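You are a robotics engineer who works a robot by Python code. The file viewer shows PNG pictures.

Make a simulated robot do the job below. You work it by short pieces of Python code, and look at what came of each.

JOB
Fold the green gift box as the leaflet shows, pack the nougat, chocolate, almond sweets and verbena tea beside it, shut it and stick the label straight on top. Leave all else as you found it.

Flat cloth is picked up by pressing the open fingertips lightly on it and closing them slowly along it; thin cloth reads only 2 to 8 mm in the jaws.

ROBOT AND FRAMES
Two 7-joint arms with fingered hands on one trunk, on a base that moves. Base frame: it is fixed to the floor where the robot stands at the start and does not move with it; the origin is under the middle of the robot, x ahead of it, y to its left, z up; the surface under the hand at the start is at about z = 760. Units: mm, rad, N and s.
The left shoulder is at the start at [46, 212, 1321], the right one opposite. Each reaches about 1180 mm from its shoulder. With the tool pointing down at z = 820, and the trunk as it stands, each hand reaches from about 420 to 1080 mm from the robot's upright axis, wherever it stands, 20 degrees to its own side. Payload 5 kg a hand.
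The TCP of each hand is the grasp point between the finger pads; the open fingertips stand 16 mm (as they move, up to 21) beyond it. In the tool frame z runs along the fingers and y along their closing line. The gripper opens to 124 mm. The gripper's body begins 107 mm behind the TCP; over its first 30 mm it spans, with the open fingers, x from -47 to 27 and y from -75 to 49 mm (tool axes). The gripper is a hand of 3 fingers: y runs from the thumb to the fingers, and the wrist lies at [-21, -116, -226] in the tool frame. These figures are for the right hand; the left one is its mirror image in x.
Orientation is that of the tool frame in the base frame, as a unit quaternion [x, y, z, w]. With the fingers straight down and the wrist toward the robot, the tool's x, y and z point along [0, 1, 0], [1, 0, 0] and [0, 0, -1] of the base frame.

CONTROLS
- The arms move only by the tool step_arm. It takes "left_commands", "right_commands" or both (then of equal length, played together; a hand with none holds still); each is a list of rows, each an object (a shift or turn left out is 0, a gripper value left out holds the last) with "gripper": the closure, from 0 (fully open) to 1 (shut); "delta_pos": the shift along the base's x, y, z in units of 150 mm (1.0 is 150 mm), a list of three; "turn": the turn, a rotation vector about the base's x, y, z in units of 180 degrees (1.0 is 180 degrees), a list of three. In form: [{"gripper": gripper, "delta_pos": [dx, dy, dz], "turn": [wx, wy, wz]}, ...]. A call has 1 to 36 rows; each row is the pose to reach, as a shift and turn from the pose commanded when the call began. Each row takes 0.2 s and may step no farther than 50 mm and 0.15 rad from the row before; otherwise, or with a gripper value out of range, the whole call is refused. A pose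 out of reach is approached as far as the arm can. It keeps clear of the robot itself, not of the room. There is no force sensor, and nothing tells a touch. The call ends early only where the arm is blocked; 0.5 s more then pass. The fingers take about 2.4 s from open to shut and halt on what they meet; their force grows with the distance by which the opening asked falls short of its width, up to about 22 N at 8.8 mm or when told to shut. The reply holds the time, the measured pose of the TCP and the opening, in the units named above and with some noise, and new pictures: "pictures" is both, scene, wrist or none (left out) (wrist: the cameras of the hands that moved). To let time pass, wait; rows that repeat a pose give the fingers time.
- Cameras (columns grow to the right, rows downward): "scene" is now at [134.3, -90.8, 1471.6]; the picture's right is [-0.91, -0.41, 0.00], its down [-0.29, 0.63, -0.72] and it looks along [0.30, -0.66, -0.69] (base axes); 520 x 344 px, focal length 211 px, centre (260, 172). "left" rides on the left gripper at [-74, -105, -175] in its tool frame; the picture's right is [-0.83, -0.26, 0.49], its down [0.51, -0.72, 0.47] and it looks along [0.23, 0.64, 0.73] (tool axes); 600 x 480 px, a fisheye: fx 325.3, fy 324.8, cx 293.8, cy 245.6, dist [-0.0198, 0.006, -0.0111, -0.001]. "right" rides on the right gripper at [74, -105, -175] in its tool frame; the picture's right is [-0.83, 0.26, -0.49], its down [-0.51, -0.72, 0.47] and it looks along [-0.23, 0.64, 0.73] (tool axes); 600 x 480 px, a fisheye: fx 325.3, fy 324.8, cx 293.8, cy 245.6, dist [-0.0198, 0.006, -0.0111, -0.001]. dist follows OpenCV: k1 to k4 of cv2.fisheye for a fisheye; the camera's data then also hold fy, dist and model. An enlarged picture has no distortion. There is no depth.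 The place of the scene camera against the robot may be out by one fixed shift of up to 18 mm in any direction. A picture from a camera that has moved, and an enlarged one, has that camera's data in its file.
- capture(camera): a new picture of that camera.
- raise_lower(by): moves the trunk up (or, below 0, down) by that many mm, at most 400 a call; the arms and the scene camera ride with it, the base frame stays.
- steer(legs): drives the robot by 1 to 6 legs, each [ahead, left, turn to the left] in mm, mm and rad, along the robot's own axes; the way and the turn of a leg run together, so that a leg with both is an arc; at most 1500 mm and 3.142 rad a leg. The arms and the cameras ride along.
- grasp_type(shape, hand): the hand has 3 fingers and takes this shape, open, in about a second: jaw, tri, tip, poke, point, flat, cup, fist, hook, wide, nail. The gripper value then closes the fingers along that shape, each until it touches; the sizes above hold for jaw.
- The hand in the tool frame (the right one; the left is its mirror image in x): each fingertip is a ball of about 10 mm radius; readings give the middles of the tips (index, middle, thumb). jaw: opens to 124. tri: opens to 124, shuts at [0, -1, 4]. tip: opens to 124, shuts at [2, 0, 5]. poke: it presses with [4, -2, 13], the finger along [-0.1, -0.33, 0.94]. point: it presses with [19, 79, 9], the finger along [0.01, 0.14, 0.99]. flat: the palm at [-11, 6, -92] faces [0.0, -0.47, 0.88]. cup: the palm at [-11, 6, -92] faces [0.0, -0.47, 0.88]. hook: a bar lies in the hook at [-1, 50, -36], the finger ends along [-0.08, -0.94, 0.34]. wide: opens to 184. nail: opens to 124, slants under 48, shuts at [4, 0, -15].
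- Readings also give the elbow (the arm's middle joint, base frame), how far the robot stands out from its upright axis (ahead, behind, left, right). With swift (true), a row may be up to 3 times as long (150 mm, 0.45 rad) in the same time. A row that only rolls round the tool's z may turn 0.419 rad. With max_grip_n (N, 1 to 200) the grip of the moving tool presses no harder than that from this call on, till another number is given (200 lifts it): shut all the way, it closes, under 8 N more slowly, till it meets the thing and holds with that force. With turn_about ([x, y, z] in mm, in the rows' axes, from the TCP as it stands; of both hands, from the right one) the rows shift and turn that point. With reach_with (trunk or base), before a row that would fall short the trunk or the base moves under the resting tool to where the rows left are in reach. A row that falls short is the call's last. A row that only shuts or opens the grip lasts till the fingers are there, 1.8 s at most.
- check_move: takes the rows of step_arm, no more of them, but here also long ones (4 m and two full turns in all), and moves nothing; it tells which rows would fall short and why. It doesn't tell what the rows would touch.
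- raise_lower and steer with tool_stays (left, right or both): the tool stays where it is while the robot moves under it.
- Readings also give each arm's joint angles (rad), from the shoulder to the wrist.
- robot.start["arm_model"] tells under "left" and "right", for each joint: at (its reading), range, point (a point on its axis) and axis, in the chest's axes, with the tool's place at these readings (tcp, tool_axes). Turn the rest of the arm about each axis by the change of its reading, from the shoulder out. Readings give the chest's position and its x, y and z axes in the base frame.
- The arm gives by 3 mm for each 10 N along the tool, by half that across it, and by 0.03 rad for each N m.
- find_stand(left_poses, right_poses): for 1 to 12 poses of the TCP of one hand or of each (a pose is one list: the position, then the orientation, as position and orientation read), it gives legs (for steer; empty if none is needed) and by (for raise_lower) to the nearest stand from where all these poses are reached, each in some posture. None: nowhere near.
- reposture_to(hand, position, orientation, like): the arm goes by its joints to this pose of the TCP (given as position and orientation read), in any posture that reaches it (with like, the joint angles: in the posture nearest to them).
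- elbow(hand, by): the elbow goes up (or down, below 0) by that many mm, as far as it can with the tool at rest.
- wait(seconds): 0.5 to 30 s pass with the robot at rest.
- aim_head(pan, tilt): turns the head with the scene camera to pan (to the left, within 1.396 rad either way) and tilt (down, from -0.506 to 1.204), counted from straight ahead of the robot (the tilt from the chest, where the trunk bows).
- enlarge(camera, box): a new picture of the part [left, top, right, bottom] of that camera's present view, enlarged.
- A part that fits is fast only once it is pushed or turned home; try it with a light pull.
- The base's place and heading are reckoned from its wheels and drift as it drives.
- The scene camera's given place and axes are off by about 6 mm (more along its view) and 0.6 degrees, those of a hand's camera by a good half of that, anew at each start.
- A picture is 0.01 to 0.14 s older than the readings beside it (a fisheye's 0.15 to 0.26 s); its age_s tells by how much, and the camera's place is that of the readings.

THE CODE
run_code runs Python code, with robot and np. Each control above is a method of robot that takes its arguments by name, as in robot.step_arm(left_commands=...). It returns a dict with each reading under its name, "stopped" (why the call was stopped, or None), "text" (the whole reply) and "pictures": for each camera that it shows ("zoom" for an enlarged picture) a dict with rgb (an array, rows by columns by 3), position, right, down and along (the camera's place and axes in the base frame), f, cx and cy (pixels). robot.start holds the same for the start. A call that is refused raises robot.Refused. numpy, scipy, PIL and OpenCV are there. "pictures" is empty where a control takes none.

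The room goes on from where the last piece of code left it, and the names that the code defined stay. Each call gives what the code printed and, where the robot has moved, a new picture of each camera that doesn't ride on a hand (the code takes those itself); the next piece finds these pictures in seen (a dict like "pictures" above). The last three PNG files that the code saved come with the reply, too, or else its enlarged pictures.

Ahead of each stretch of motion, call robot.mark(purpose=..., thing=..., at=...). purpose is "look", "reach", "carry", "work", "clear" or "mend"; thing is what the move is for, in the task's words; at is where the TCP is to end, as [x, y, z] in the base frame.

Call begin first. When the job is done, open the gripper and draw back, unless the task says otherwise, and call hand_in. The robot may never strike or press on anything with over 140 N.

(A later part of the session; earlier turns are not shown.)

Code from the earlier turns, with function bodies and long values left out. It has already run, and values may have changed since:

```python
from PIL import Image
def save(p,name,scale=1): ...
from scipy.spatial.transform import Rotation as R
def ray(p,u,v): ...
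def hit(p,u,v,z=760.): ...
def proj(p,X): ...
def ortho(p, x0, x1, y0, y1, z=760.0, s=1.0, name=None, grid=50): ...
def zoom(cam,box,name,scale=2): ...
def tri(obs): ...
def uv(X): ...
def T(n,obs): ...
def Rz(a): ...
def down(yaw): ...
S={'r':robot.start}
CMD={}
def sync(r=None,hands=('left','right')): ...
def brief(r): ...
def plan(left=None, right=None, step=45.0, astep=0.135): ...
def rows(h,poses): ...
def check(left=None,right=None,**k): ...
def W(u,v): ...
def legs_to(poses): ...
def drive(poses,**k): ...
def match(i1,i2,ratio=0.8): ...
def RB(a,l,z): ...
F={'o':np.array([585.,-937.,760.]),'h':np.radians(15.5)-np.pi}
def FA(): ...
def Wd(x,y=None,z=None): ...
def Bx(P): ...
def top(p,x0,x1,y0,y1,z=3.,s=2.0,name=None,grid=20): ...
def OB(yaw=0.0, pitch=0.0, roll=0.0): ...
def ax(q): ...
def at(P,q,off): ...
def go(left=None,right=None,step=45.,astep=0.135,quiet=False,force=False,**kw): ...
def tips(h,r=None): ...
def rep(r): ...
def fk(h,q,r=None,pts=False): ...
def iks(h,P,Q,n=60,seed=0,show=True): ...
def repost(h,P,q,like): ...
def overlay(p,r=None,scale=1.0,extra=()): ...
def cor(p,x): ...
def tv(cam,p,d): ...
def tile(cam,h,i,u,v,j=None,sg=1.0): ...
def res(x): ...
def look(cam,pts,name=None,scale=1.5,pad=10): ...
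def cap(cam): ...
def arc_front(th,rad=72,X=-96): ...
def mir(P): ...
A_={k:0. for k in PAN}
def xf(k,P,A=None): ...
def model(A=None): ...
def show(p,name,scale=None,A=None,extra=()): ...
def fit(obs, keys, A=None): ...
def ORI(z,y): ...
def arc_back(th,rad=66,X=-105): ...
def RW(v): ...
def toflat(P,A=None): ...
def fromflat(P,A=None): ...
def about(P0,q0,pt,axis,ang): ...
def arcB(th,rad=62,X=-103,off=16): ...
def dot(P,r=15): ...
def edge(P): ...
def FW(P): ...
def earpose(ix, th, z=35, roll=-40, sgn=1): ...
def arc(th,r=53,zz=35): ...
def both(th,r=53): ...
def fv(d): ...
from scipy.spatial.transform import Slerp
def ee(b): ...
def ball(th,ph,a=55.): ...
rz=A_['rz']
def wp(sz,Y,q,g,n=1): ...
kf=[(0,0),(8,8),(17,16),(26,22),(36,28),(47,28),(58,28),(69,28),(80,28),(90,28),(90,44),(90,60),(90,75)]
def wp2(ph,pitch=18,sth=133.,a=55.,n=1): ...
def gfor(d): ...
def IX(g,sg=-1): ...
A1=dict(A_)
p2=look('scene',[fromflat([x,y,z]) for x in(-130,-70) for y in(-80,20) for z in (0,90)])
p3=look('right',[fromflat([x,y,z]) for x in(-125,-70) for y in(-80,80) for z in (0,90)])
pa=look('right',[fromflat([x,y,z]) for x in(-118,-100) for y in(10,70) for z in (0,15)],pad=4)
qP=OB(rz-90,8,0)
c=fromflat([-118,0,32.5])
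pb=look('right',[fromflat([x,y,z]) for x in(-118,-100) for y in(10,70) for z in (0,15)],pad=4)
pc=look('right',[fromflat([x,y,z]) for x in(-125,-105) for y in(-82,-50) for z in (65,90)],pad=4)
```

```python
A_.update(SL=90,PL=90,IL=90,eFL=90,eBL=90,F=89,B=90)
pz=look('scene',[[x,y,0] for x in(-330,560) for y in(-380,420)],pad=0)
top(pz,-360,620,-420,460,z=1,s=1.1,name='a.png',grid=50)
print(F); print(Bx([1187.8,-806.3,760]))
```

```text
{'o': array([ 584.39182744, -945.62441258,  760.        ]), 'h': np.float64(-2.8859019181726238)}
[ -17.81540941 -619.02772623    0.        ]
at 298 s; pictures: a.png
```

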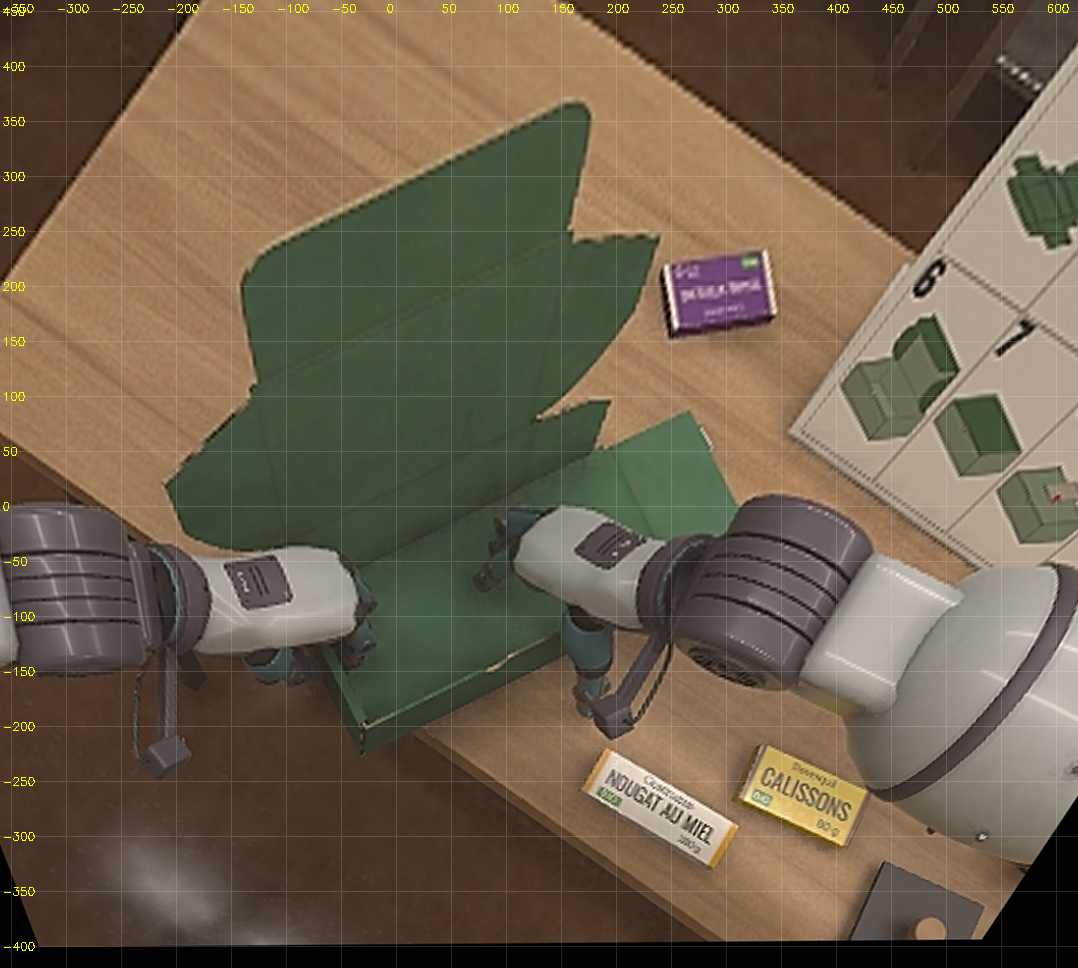

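```python
A0=dict(A_)
def moved(P,q,Afrom,Ato,dz=0.):
    # carry a hand pose from one box pose to another
    d=np.radians(Ato['rz']-Afrom['rz']); Rr=R.from_rotvec([0,0,d])
    return (Wd([Ato['x'],Ato['y'],dz])+Rr.apply(P-Wd([Afrom['x'],Afrom['y'],0])),Rr*q)
An=dict(A_); An.update(x=-85.,y=55.,rz=-15.)
Am=dict(A_); Am.update(x=5.,y=-35.,rz=12.)
PL0,qL0=CMD['left'][:2]
carry=[(PL0+[0,0,2],qL0,1.0),moved(PL0,qL0,A0,Am,7)+(1.0,),moved(PL0,qL0,A0,An,6)+(1.0,),moved(PL0,qL0,A0,An,-1)+(1.0,2)]
A_.update(An); rz=A_['rz']
def earposeR(ix,th,z=34,roll=40):
    ix=np.array(ix,float); th=np.array(th,float); v=ix-th; L=np.linalg.norm(v); ox=8.5*np.cos(np.radians(roll))
    d=np.sqrt(L*L-ox*ox); yaw=np.degrees(np.arctan2(-v[0],v[1]))-np.degrees(np.arctan2(ox,d))
    u=np.array([-np.sin(np.radians(yaw)),np.cos(np.radians(yaw))]); c=th+u*(d/2+1)
    return (FW([c[0],c[1],z]),OB(A_['rz']+yaw,0,roll),gfor(d))
K0R=OB(rz,0,62); K2R=OB(rz+90,18,0); slR=Slerp([0,1],R.concatenate([K0R,K2R]))
def wpR(sz,Y,q,g,n=1): return (at(fromflat([sz[0],Y,sz[1]]),q,IX(g,1)),q,g,n)
st1R=[]
for th,ph in kf[1:]:
    t=np.clip((th+ph-16)/140,0,1); st1R.append(wpR(ball(th,ph),35-44*t,slR(t),0.35))
PR0,qR0=CMD['right'][:2]
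test=[(PR0+[0,0,130],qR0,0.),(FW([215,0,110]),OB(rz,0,40),0.),earposeR((165,70),(165,-70)),earposeR((102,28),(102,-28)),wpR((315,40),35,K0R,.35),wpR((262,32),35,K0R,.35)]+st1R[2::2]+[(FW([117,0,32]),OB(rz+90,8,0),1.)]
check(left=carry,right=test)
A_.update(A0)
```

```text
every row is in reach
left fingertips at the last pose, as now bent (base frame): [[562.0, -1147.0, 792.0], [538.0, -1146.0, 792.0], [553.0, -1171.0, 790.0]]
right fingertips at the last pose, as now bent (base frame): [[561.0, -996.0, 798.0], [537.0, -997.0, 797.0], [554.0, -854.0, 780.0]]
at 301 s; pictures: scene
```

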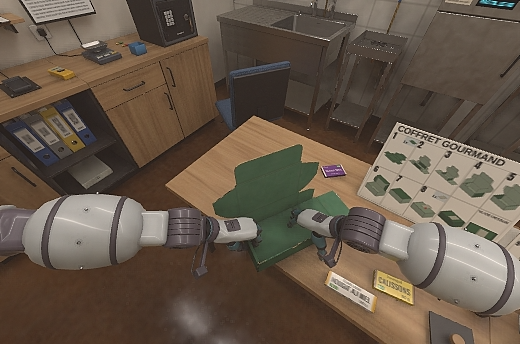

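```python
robot.mark(purpose="clear",thing="gift box",at=(PR0+[0,0,105]).tolist())
go(right=[(PR0+[0,0,20],qR0,0.),(PR0+[0,0,105]+fv([0,-8,0]),qR0,0.)],quiet=True)
r=robot.grasp_type(shape='wide',hand='right'); S['r']=r; print(r['right_fingertips'],r['right_opening'])
A_.update(An); rz=A_['rz']
hov=FW([250,0,110]); qhov=OB(rz,0,40)
robot.mark(purpose="carry",thing="gift box",at=carry[-1][0].tolist())
go(left=carry,right=[None,(CMD['right'][0]+[0,0,8],OB(22,0,10),0.),(hov+[0,0,10],qhov,0.),(hov,qhov,0.)],step=30,astep=0.09)
p=cap('left'); pts=[fromflat([x,y,z]) for x in(-160,330) for y in(-100,100) for z in (0,140)]; p2=look('scene',pts); p3=cap('right')
show(p,'a.png'); show(p2,'b.png',scale=2); show(p3,'c.png')
print(toflat(tips('left')),toflat(tips('right')))
```

```text
[[8.6, 100.9, -19.8], [-16.1, 101.4, -16.9], [-0.4, -102.1, -18.5]] 178.0
t 308.0
 left: tcp [-198.6, 85.1, 35.5] err [0.8, -0.6, 1.0] aerr 0.3 open 9.2 tips [[-188.6, 74.1, 33.5], [-182.3, 97.1, 33.2], [-210.4, 88.3, 31.4]] elb [-515.0, -215.0, 423.0] j [1.55, 0.72, -1.69, 1.24, 2.3, -1.08, -1.68]
 right: tcp [156.1, -10.3, 109.7] err [-0.4, -0.6, -0.3] aerr 0.3 open 183.9 tips [[187.8, 85.7, 130.3], [204.7, 82.3, 112.7], [141.7, -113.2, 124.9]] elb [587.0, -485.0, 288.0] j [0.52, 0.99, -0.64, 2.13, 0.45, -0.74, 1.51]
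[[-104.98182251   -8.40014514   33.48246741]
 [-104.8470822    15.49971713   33.22087908]
 [-129.77559566   -0.30292401   31.42484192]] [[ 255.51385983  100.24369943  130.31533259]
 [ 272.71991676  101.38610002  112.69839399]
 [ 262.47552053 -103.83880756  124.90001899]]
at 308 s; pictures: scene, a.png, b.png, c.png
```

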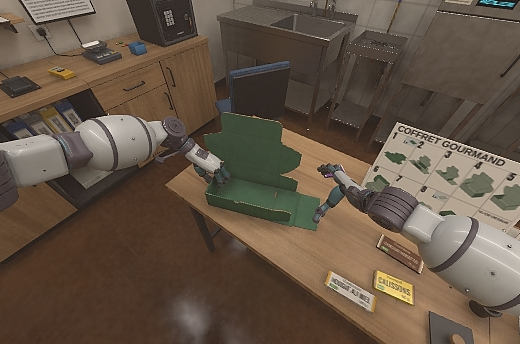

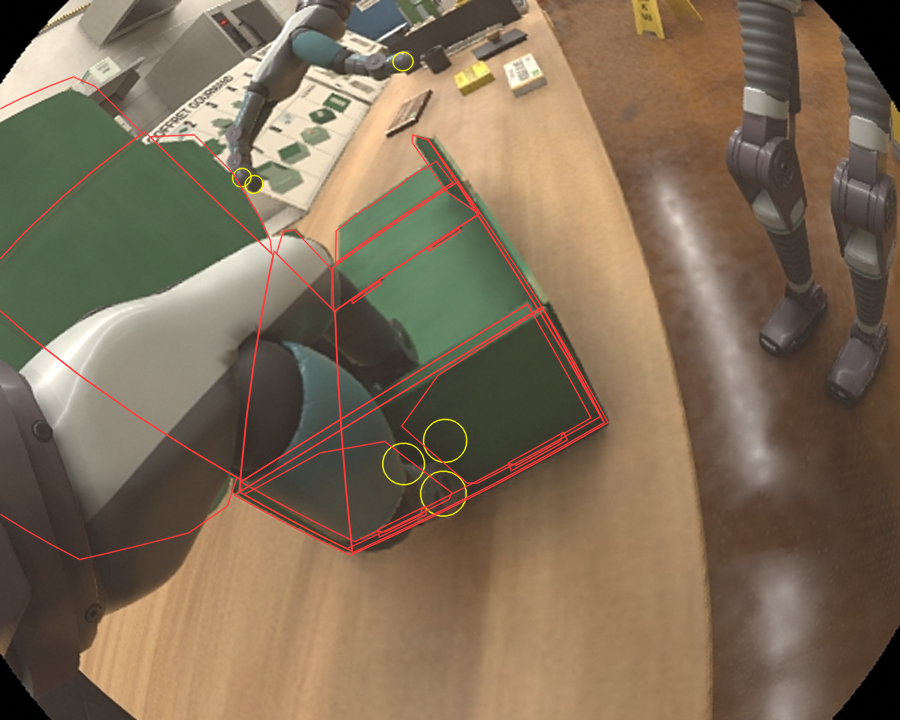

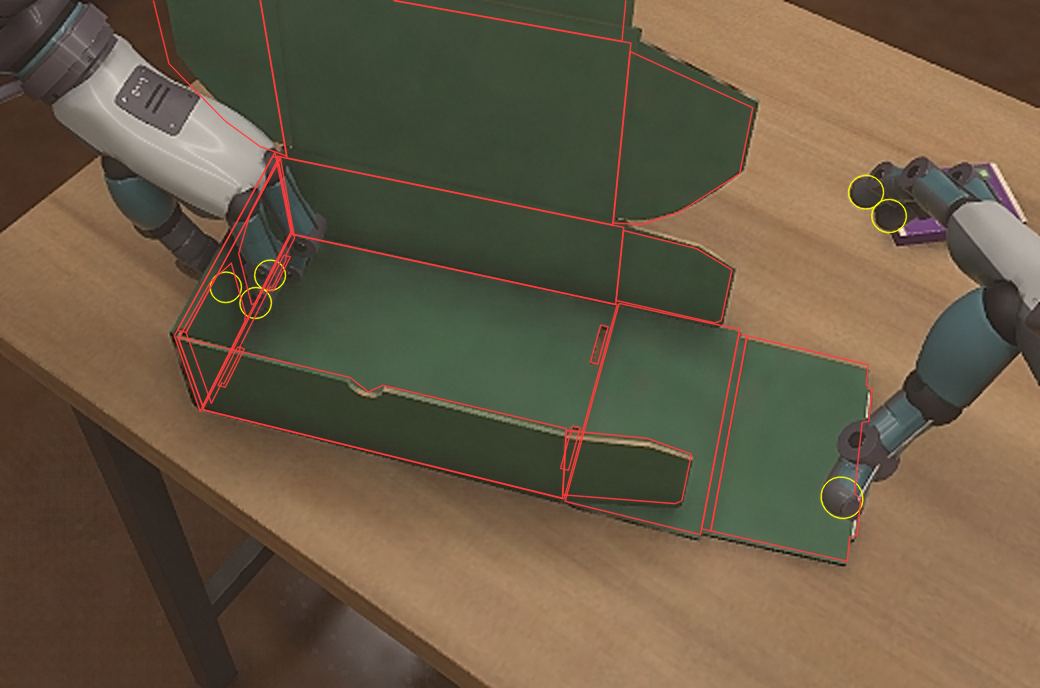

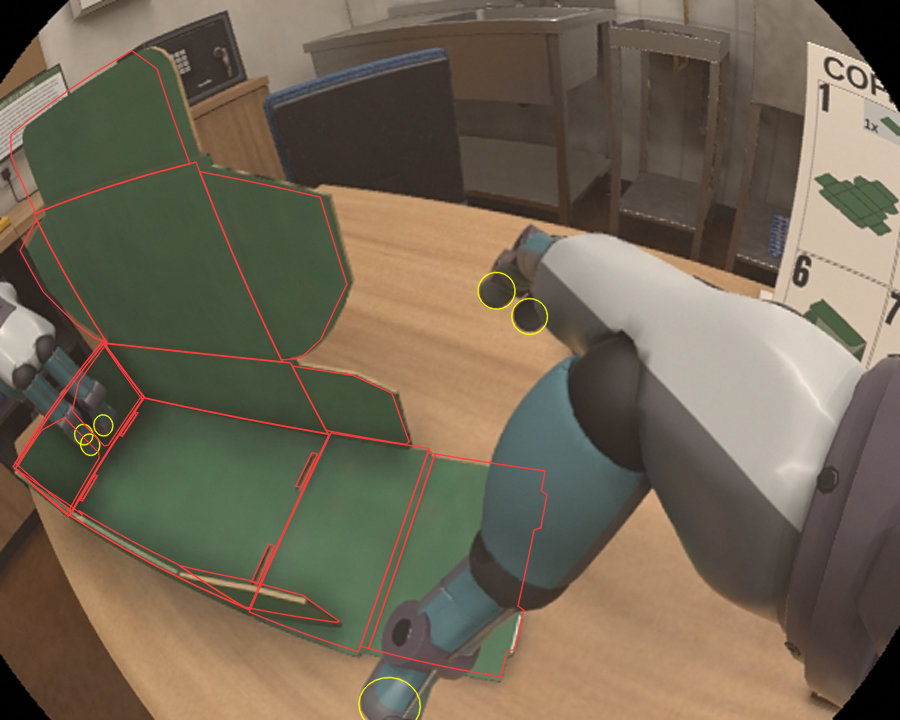

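```python
def earW(X,h,z=34,roll=40,Y=0.):
    ox=9*np.cos(np.radians(roll)); yaw=-np.degrees(np.arctan2(ox,2*h)); q=OB(A_['rz']+yaw,0,roll)
    zt=4-22.5*(max(h-60,0)/41.5)**2
    return (at(fromflat([X,Y,z]),q,[4.2,0,zt]),q,float(np.clip((101.5-h)/91,0,1)))
PL1,qL1=CMD['left'][:2]
robot.mark(purpose="reach",thing="right ears of the gift box",at=earW(167,93)[0].tolist())
go(right=[earW(215,98,z=65),earW(167,93)+(3,)],left=[(PL1-[0,0,3],qL1,1.),(PL1-[0,0,7.5],qL1,1.)],quiet=True,max_grip_n=30)
p3=cap('right'); show(p3,'a.png'); print(toflat(tips('right')))
robot.mark(purpose="work",thing="right ears of the gift box",at=earW(102,28)[0].tolist())
go(right=[earW(169,75)+(3,),earW(166,55)+(4,),earW(160,44)+(3,)])
p2=look('scene',pts); p3=cap('right')
A1=dict(A_); A1.update(eFR=48,eBR=48)
show(p2,'b.png',scale=2,A=A1); show(p3,'c.png',A=A1)
print(toflat(tips('left')),toflat(tips('right')))
```

```text
[[168.43220737  94.26382025  39.92741834]
 [185.31326675  94.87142551  24.38005039]
 [164.86986249 -86.82853089  32.19113651]]
t 312.8
 left: tcp [-199.3, 85.5, 34.6] err [0.0, -0.2, 7.6] aerr 0.2 open 10.5 tips [[-190.1, 72.9, 32.3], [-183.0, 97.5, 32.4], [-210.1, 88.9, 31.5]] elb [-513.0, -216.0, 422.0] j [1.54, 0.71, -1.69, 1.22, 2.3, -1.08, -1.68]
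 right: tcp [74.8, 10.9, 36.5] err [-0.2, -0.7, 2.1] aerr 0.2 open 144.0 tips [[95.0, 84.3, 41.8], [113.6, 81.0, 28.1], [50.9, -52.4, 36.4]] elb [492.0, -474.0, 194.0] j [0.5, 0.71, -0.69, 2.0, 0.19, -0.83, 1.55]
[[-106.16418656   -9.9124355    32.25008048]
 [-105.62792113   15.68858528   32.39204663]
 [-129.60826416    0.33634405   31.4965929 ]] [[166.33459025  74.89051967  41.75913356]
 [185.08795669  76.50881853  28.10071653]
 [159.03996707 -68.59128255  36.44115425]]
at 314 s; pictures: scene, a.png, b.png, c.png
```

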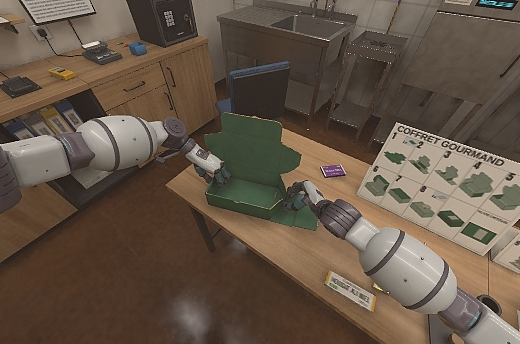

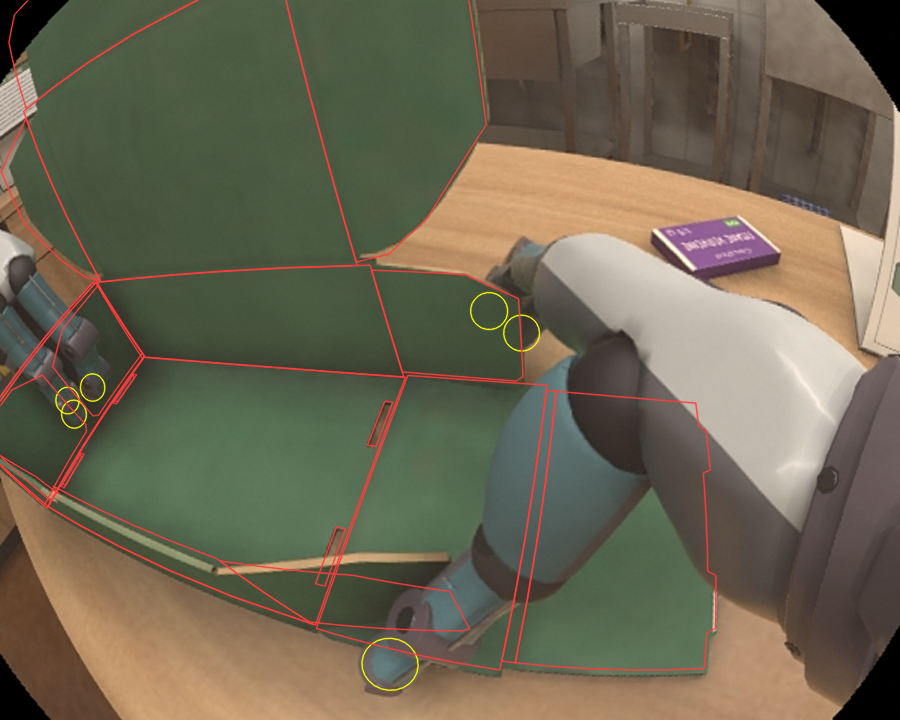

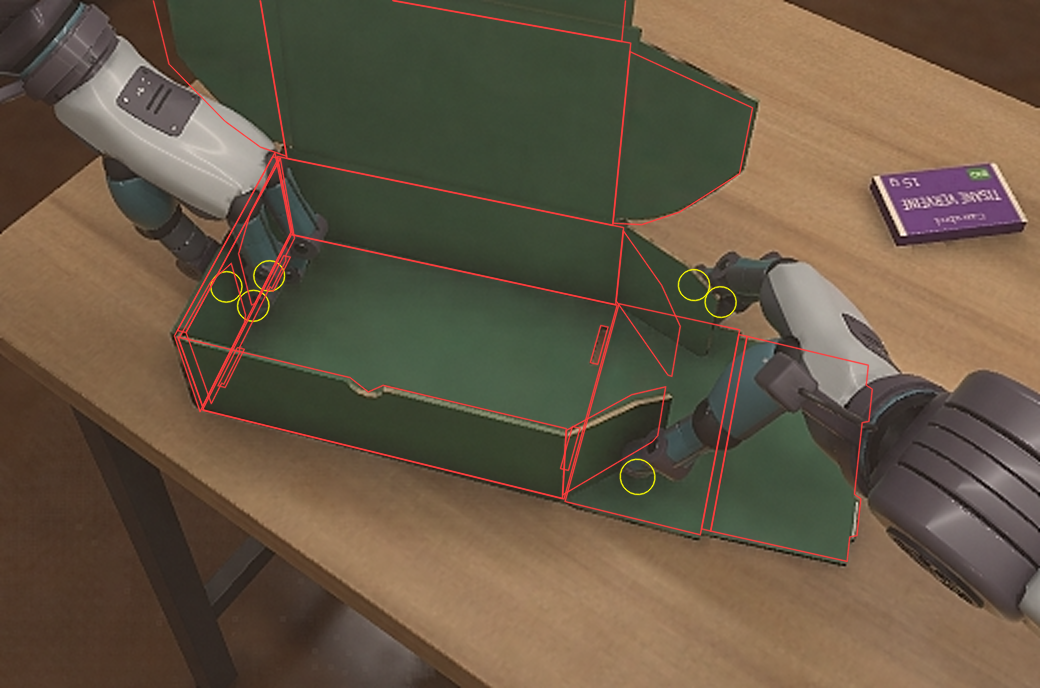

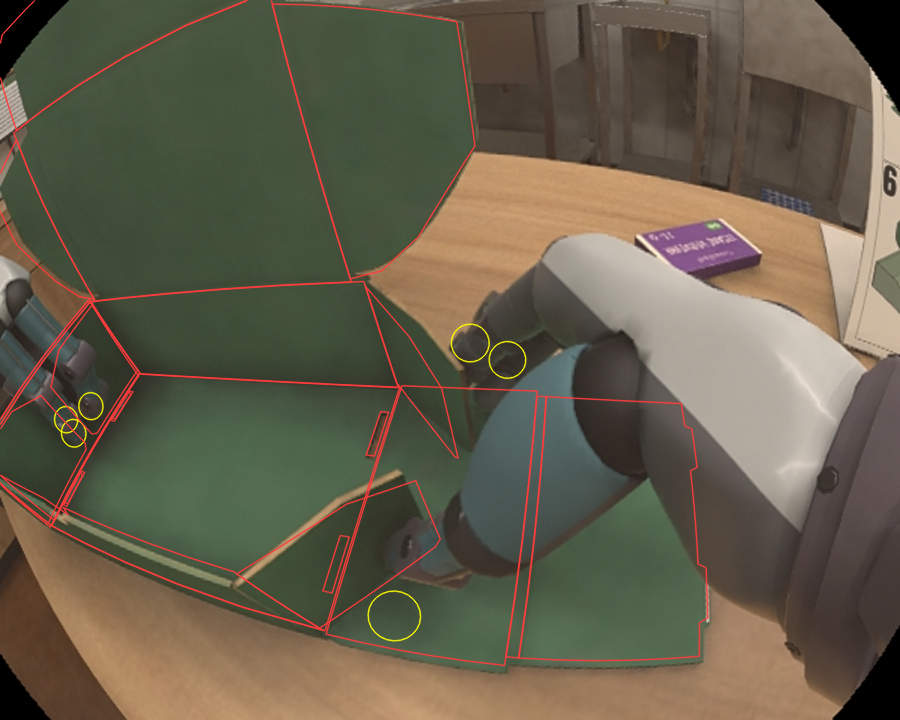

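```python
go(right=[earW(156,36)+(4,),earW(145,29)+(4,),earW(124,27)+(4,)])
print(toflat(tips('right')))
p2=look('scene',pts); p3=cap('right')
A1=dict(A_); A1.update(eFR=98,eBR=98)
show(p2,'b.png',scale=2,A=A1); show(p3,'c.png',A=A1)
rr=robot.capture(camera='right'); print(rr['text'])
```

```text
t 317.6
 left: tcp [-199.3, 85.7, 34.6] err [0.1, 0.0, 7.6] aerr 0.2 open 10.5 tips [[-190.1, 73.1, 32.2], [-182.9, 97.7, 32.4], [-210.1, 89.1, 31.5]] elb [-515.0, -216.0, 424.0] j [1.54, 0.71, -1.69, 1.23, 2.3, -1.08, -1.68]
 right: tcp [39.1, 22.0, 35.6] err [-1.1, 1.3, 1.2] aerr 0.3 open 30.6 tips [[39.3, 45.8, 38.4], [56.3, 40.1, 24.0], [31.2, 6.1, 33.8]] elb [452.0, -466.0, 165.0] j [0.51, 0.61, -0.69, 1.99, 0.09, -0.91, 1.58]
[[122.44293617  23.2948747   38.41834135]
 [140.33528141  22.15923701  23.9603225 ]
 [124.92435978 -17.13409889  33.80091437]]
taken
at 318 s; pictures: scene, b.png, c.png
```

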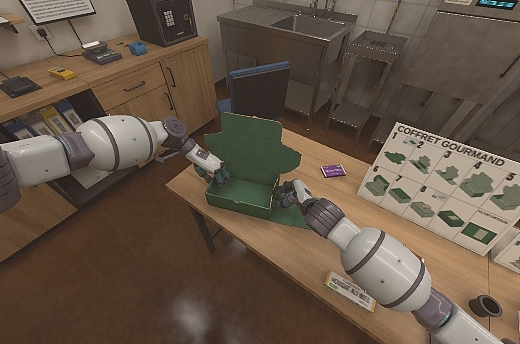

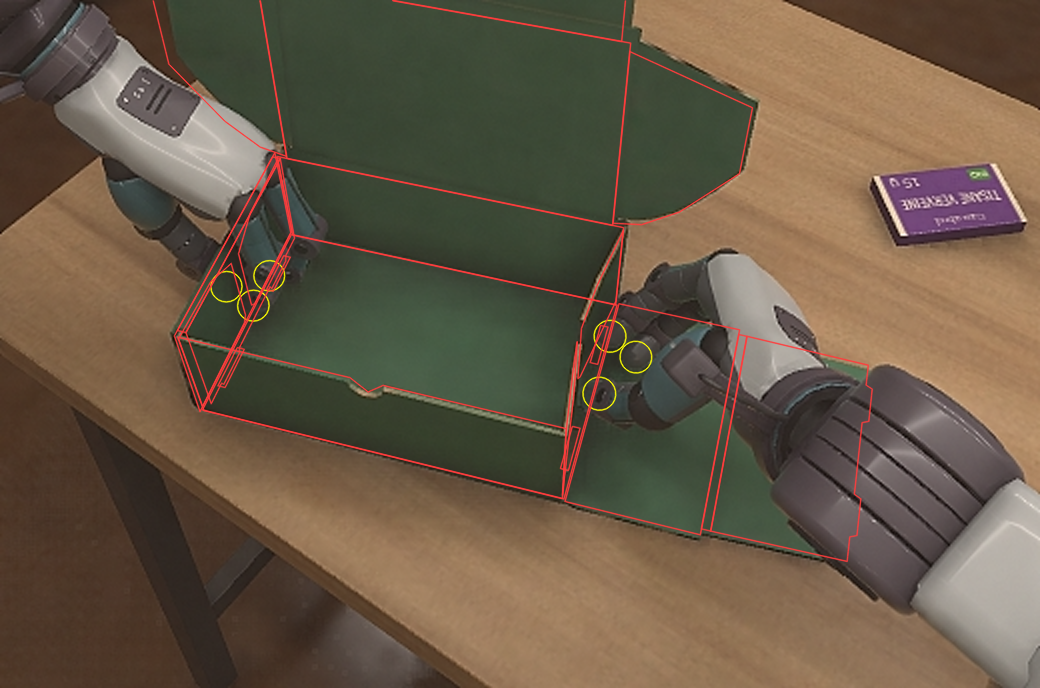

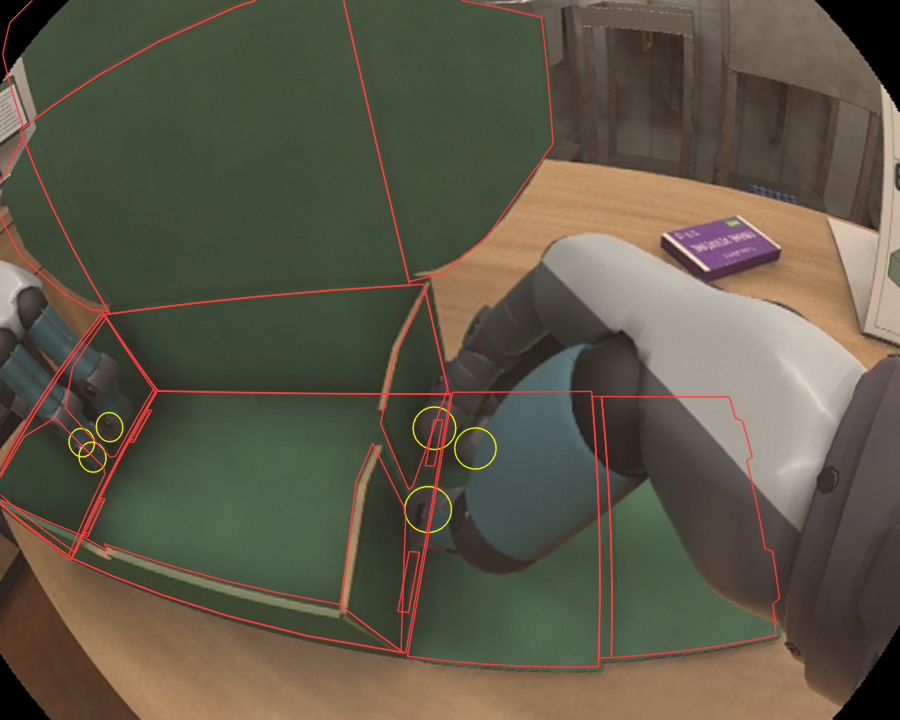

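```python
go(right=[earW(99,32)+(4,)],quiet=True); print(toflat(tips('right')))
robot.mark(purpose="reach",thing="right side panel of the gift box",at=FW([300,-10,100]).tolist())
go(right=[earW(135,32)+(2,),earW(215,45,z=55),(FW([305,-8,100]),OB(rz,0,55),0.45)],left=[None,(PL1-[0,0,3],qL1,1.),(PL1,qL1,1.)])
p2=look('scene',pts); p=cap('left')
A1=dict(A_); A1.update(eFR=87,eBR=87)
show(p2,'b.png',scale=2,A=A1); show(p,'c.png',A=A1); print(toflat(tips('right')),S['r']['right_fingertips'])
```

```text
[[ 98.82952362  35.4515749   37.03271297]
 [115.40824161  32.3419723   20.83498222]
 [ 98.19007409 -32.21098079  32.68533891]]
t 321.8
 left: tcp [-200.2, 84.7, 34.5] err [-0.8, -1.0, 0.0] aerr 0.2 open 10.1 tips [[-191.0, 72.1, 32.1], [-183.8, 96.7, 32.2], [-211.9, 88.1, 31.2]] elb [-516.0, -218.0, 427.0] j [1.55, 0.72, -1.7, 1.24, 2.31, -1.07, -1.68]
 right: tcp [207.4, -32.4, 98.5] err [-0.2, -0.7, -1.5] aerr 0.2 open 100.5 tips [[213.9, 27.4, 103.2], [227.6, 24.1, 83.6], [189.1, -90.7, 95.8]] elb [614.0, -542.0, 327.0] j [0.3, 1.1, -0.53, 2.04, 0.5, -0.27, 1.6]
[[295.84736587  50.72891736 103.20007604]
 [309.93108209  51.06940371  83.6400912 ]
 [302.44015717 -69.75556306  95.84310103]] [[9.0, 59.5, 4.9], [-15.1, 59.8, 4.5], [-0.6, -61.0, 3.6]]
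at 322 s; pictures: scene, b.png, c.png
```

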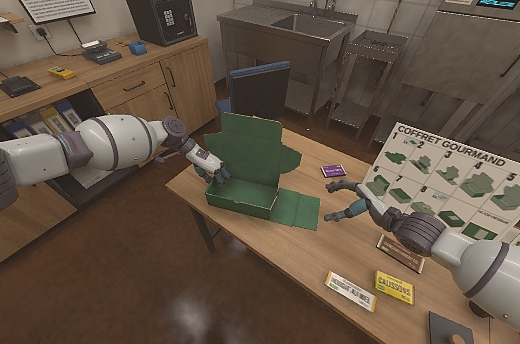

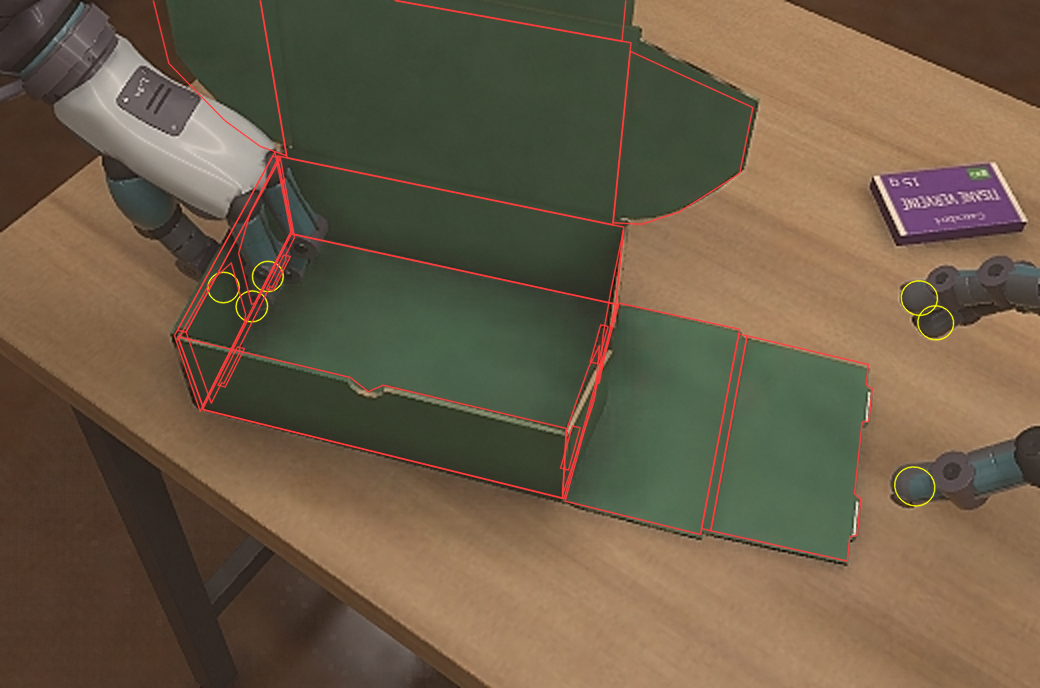

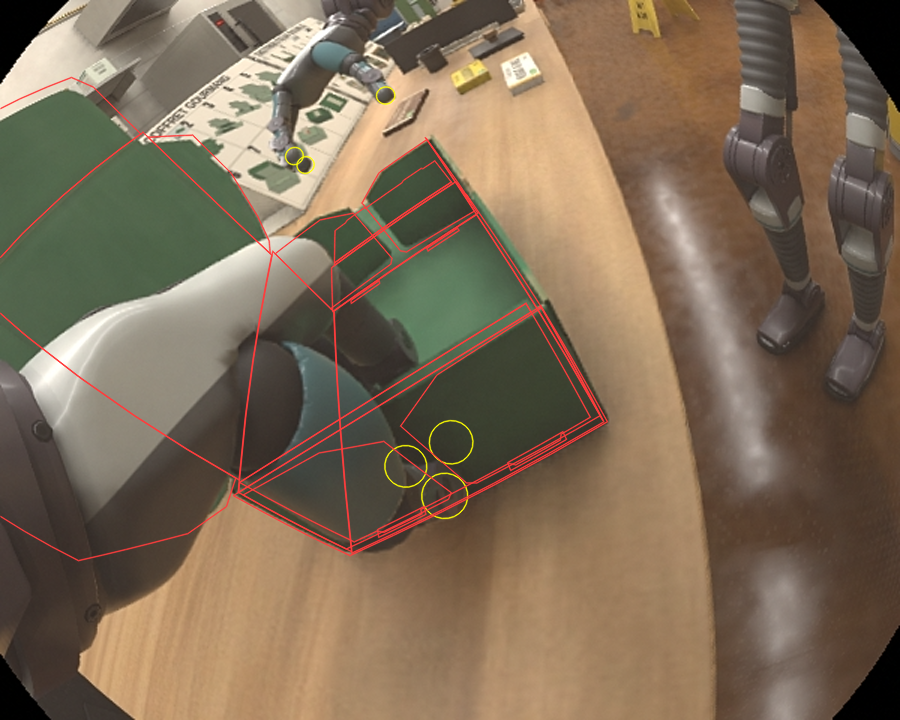

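```python
A_.update(eFR=80,eBR=87,F=87.5)
def gw(gj): return float(np.clip((101.5-(70.6-60*gj))/91.5,0,1))
def wpR(sz,Y,q,g,n=1): return (at(fromflat([sz[0],Y,sz[1]]),q,IX(g,1)),q,gw(g),n)
Yax=fromflat([0,1,0])-fromflat([0,0,0]); Xax=fromflat([1,0,0])-fromflat([0,0,0])
def tiltL(a): return about(PL1,qL1,fromflat([-121,0,1]),Yax,-a)+(1.,)
print(toflat(Bx(tiltL(10)[0])),toflat(Bx(PL1)))
robot.mark(purpose="work",thing="gift box (tip it to free the right side panel)",at=tiltL(10)[0].tolist())
go(left=[tiltL(4),tiltL(10.5)],right=[wpR((322,75),38,K0R,.35,2),wpR((318,42),35,K0R,.35,3)])
p2=look('scene',pts); p3=cap('right')
A1=dict(A_); A1.update(ry=-10.5,z=121*np.sin(np.radians(10.5)))
show(p2,'b.png',scale=2,A=A1); show(p3,'c.png',A=A1); print(toflat(tips('right')))
```

```text
[-1.24268897e+02 -1.03369708e-13  3.44107505e+01] [-1.18417519e+02 -9.99007675e-14  3.44708042e+01]
t 324.0
 left: tcp [-205.3, 86.1, 34.2] err [0.0, -1.1, -0.2] aerr 0.5 open 10.6 tips [[-194.2, 73.7, 34.1], [-186.6, 97.7, 35.1], [-214.3, 89.0, 28.9]] elb [-512.0, -224.0, 395.0] j [1.46, 0.71, -1.6, 1.12, 2.44, -1.19, -1.83]
 right: tcp [225.6, -43.1, 33.5] err [-0.4, -0.2, -2.6] aerr 0.3 open 80.3 tips [[230.2, 6.9, 38.8], [241.6, 4.3, 18.3], [209.3, -91.9, 31.1]] elb [605.0, -556.0, 309.0] j [0.26, 1.06, -0.6, 1.87, 0.51, -0.01, 1.58]
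[[316.90202447  35.12676898  38.83020979]
 [328.55612046  35.51818979  18.30123426]
 [322.30069111 -65.73677929  31.07076206]]
at 324 s; pictures: scene, b.png, c.png
```

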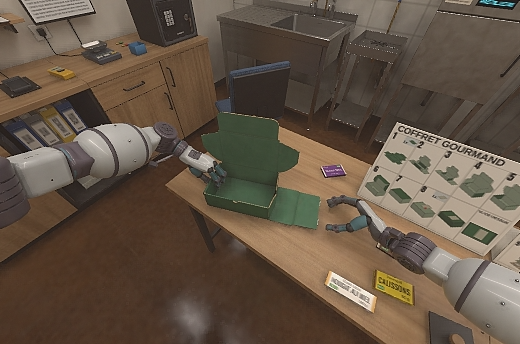

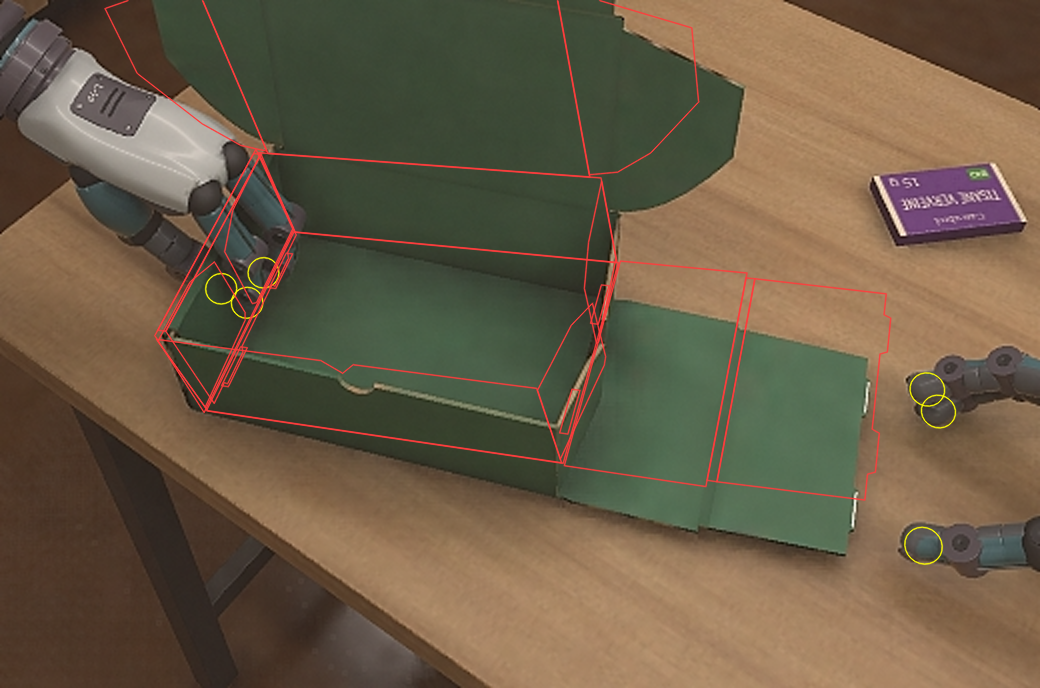

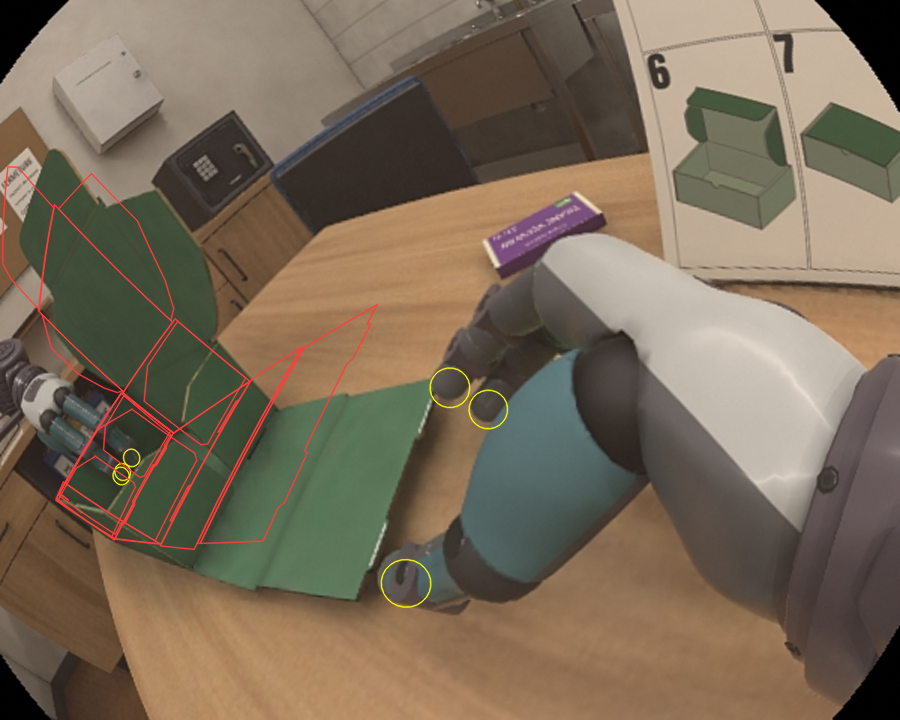

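```python
def tiltL2(a,b):
    # box tipped by b about its left bottom edge, hand turned by a about the pinch
    c0=toflat(Bx(PL1+qL1.apply([0,0,3]))); P,q=about(PL1,qL1,fromflat(c0),Yax,-(a-b)); return about(P,q,fromflat([-121,0,1]),Yax,-b)+(1.,)
go(left=[tiltL2(20,10.5)+(4,)])
p2=look('scene',pts); p3=cap('right')
show(p2,'b.png',scale=2,A=A1); show(p3,'c.png',A=A1); print(toflat(tips('right')))
```

```text
t 325.4
 left: tcp [-206.1, 85.7, 35.1] err [-0.3, -1.7, 0.9] aerr 0.4 open 10.9 tips [[-196.8, 73.1, 37.2], [-187.7, 95.8, 37.3], [-214.1, 88.3, 28.3]] elb [-497.0, -234.0, 363.0] j [1.35, 0.67, -1.44, 0.98, 2.51, -1.34, -1.92]
 right: tcp [225.7, -41.2, 35.0] err [-0.2, 1.6, -1.1] aerr 0.3 open 80.3 tips [[230.4, 8.7, 40.3], [241.7, 6.1, 19.8], [209.5, -90.1, 32.6]] elb [607.0, -550.0, 307.0] j [0.26, 1.06, -0.6, 1.87, 0.51, -0.01, 1.58]
[[316.59103456  36.92490281  40.33020979]
 [328.24513055  37.31632362  19.80123426]
 [321.9897012  -63.93864546  32.57076206]]
at 325 s; pictures: scene, b.png, c.png
```

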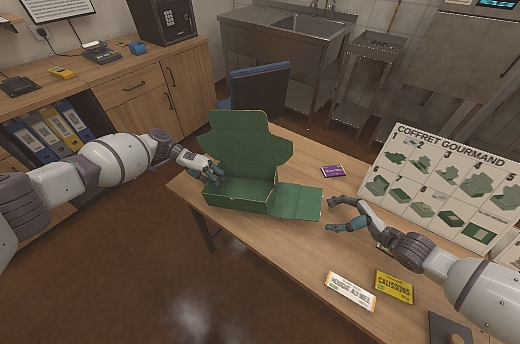

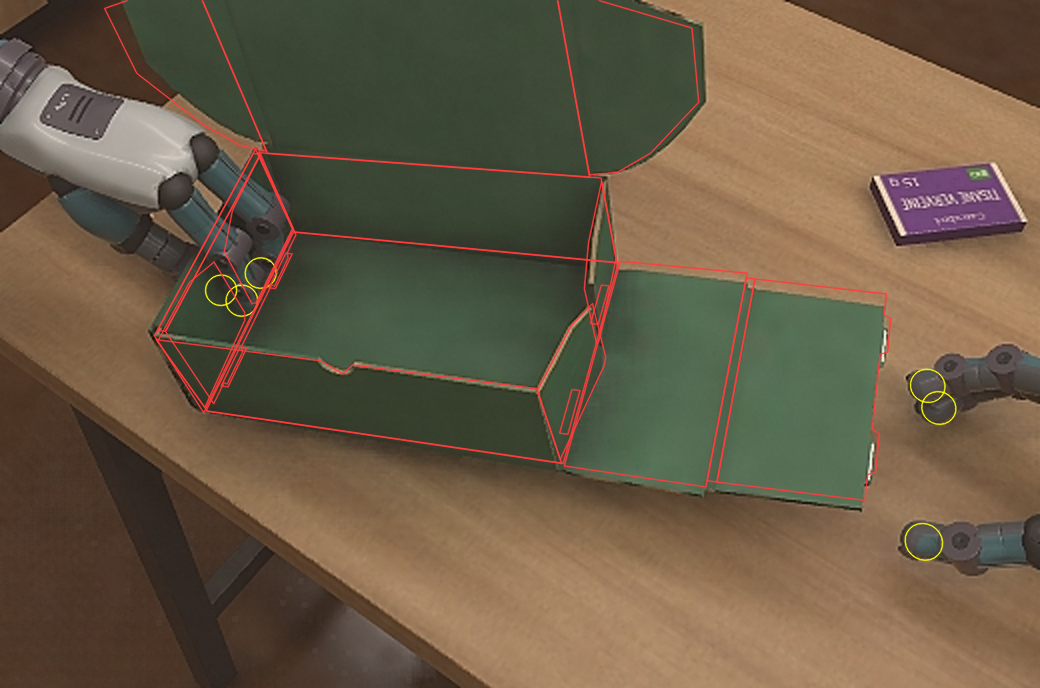

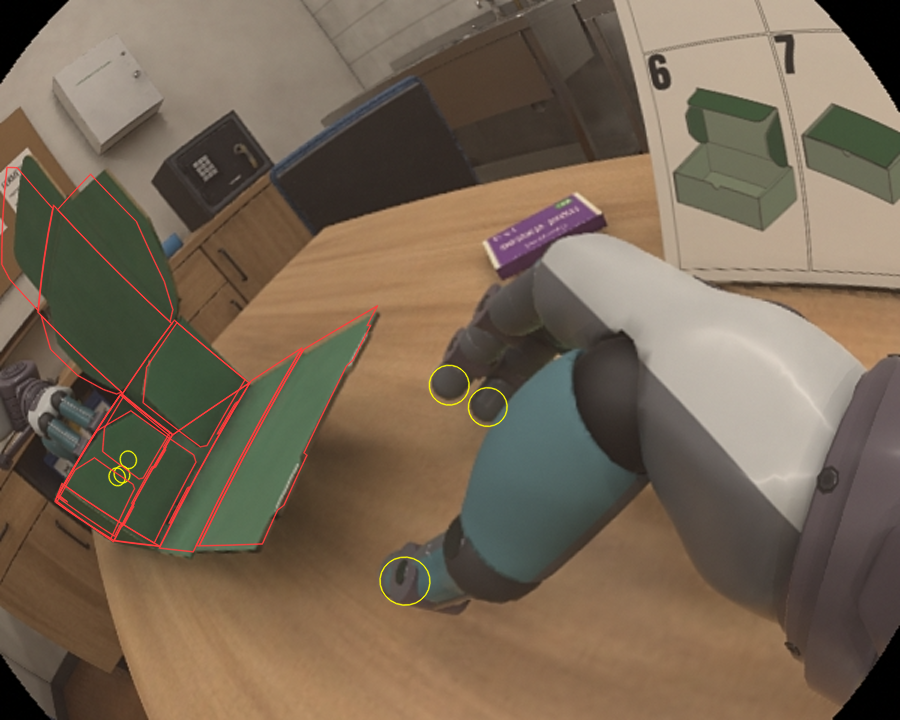

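```python
robot.mark(purpose="reach",thing="right side panel of the gift box",at=wpR((256,37),35,K0R,.35)[0].tolist())
FML=np.array([3.5,71.3,4.5]); qHL=OB(rz-90,-4.5,0)
go(right=[wpR((256,37),35,K0R,.35,3)],quiet=True)
robot.mark(purpose="work",thing="gift box (hold the base down)",at=at(fromflat([-36,2,1]),qHL,FML).tolist())
go(left=[tiltL2(8,6)+(3,),(tiltL2(2,5)[0],tiltL2(2,5)[1],0.6,3),(at(fromflat([-40,2,33]),qHL,FML),qHL,0.,7),(at(fromflat([-37,2,14]),qHL,FML),qHL,0.,3),(at(fromflat([-36,2,0.5]),qHL,FML),qHL,0.,2)])
p2=look('scene',pts); p3=cap('right'); p=cap('left')
A1=dict(A_); A1.update(SR=13,PR=6,IR=6)
show(p,'a.png',A=A1); show(p2,'b.png',scale=2,A=A1); show(p3,'c.png',A=A1); print(toflat(tips('left')),toflat(tips('right')))
```

```text
t 330.4
 left: tcp [-187.8, 80.7, 19.9] err [0.7, -0.5, 9.3] aerr 2.5 open 114.8 tips [[-121.8, 54.1, 13.1], [-117.4, 78.3, 13.2], [-257.0, 98.1, 21.0]] elb [-511.0, -214.0, 425.0] j [1.54, 0.7, -1.69, 1.33, 2.04, -1.01, -1.48]
 right: tcp [164.6, -28.6, 29.0] err [-1.5, -1.8, -2.1] aerr 0.3 open 79.8 tips [[168.5, 21.3, 34.2], [180.4, 18.8, 13.6], [148.4, -77.5, 26.8]] elb [566.0, -542.0, 258.0] j [0.31, 0.93, -0.61, 1.88, 0.48, -0.13, 1.53]
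[[ -35.28978888  -10.39288676   13.06941503]
 [ -37.29303633   14.10017989   13.23277204]
 [-177.32554492   -2.85885971   21.00178184]] [[253.6047104   33.04188447  34.2155686 ]
 [265.776115    33.6865065   13.62403217]
 [259.72531028 -67.53480987  26.75387886]]
at 332 s; pictures: scene, a.png, b.png, c.png
```

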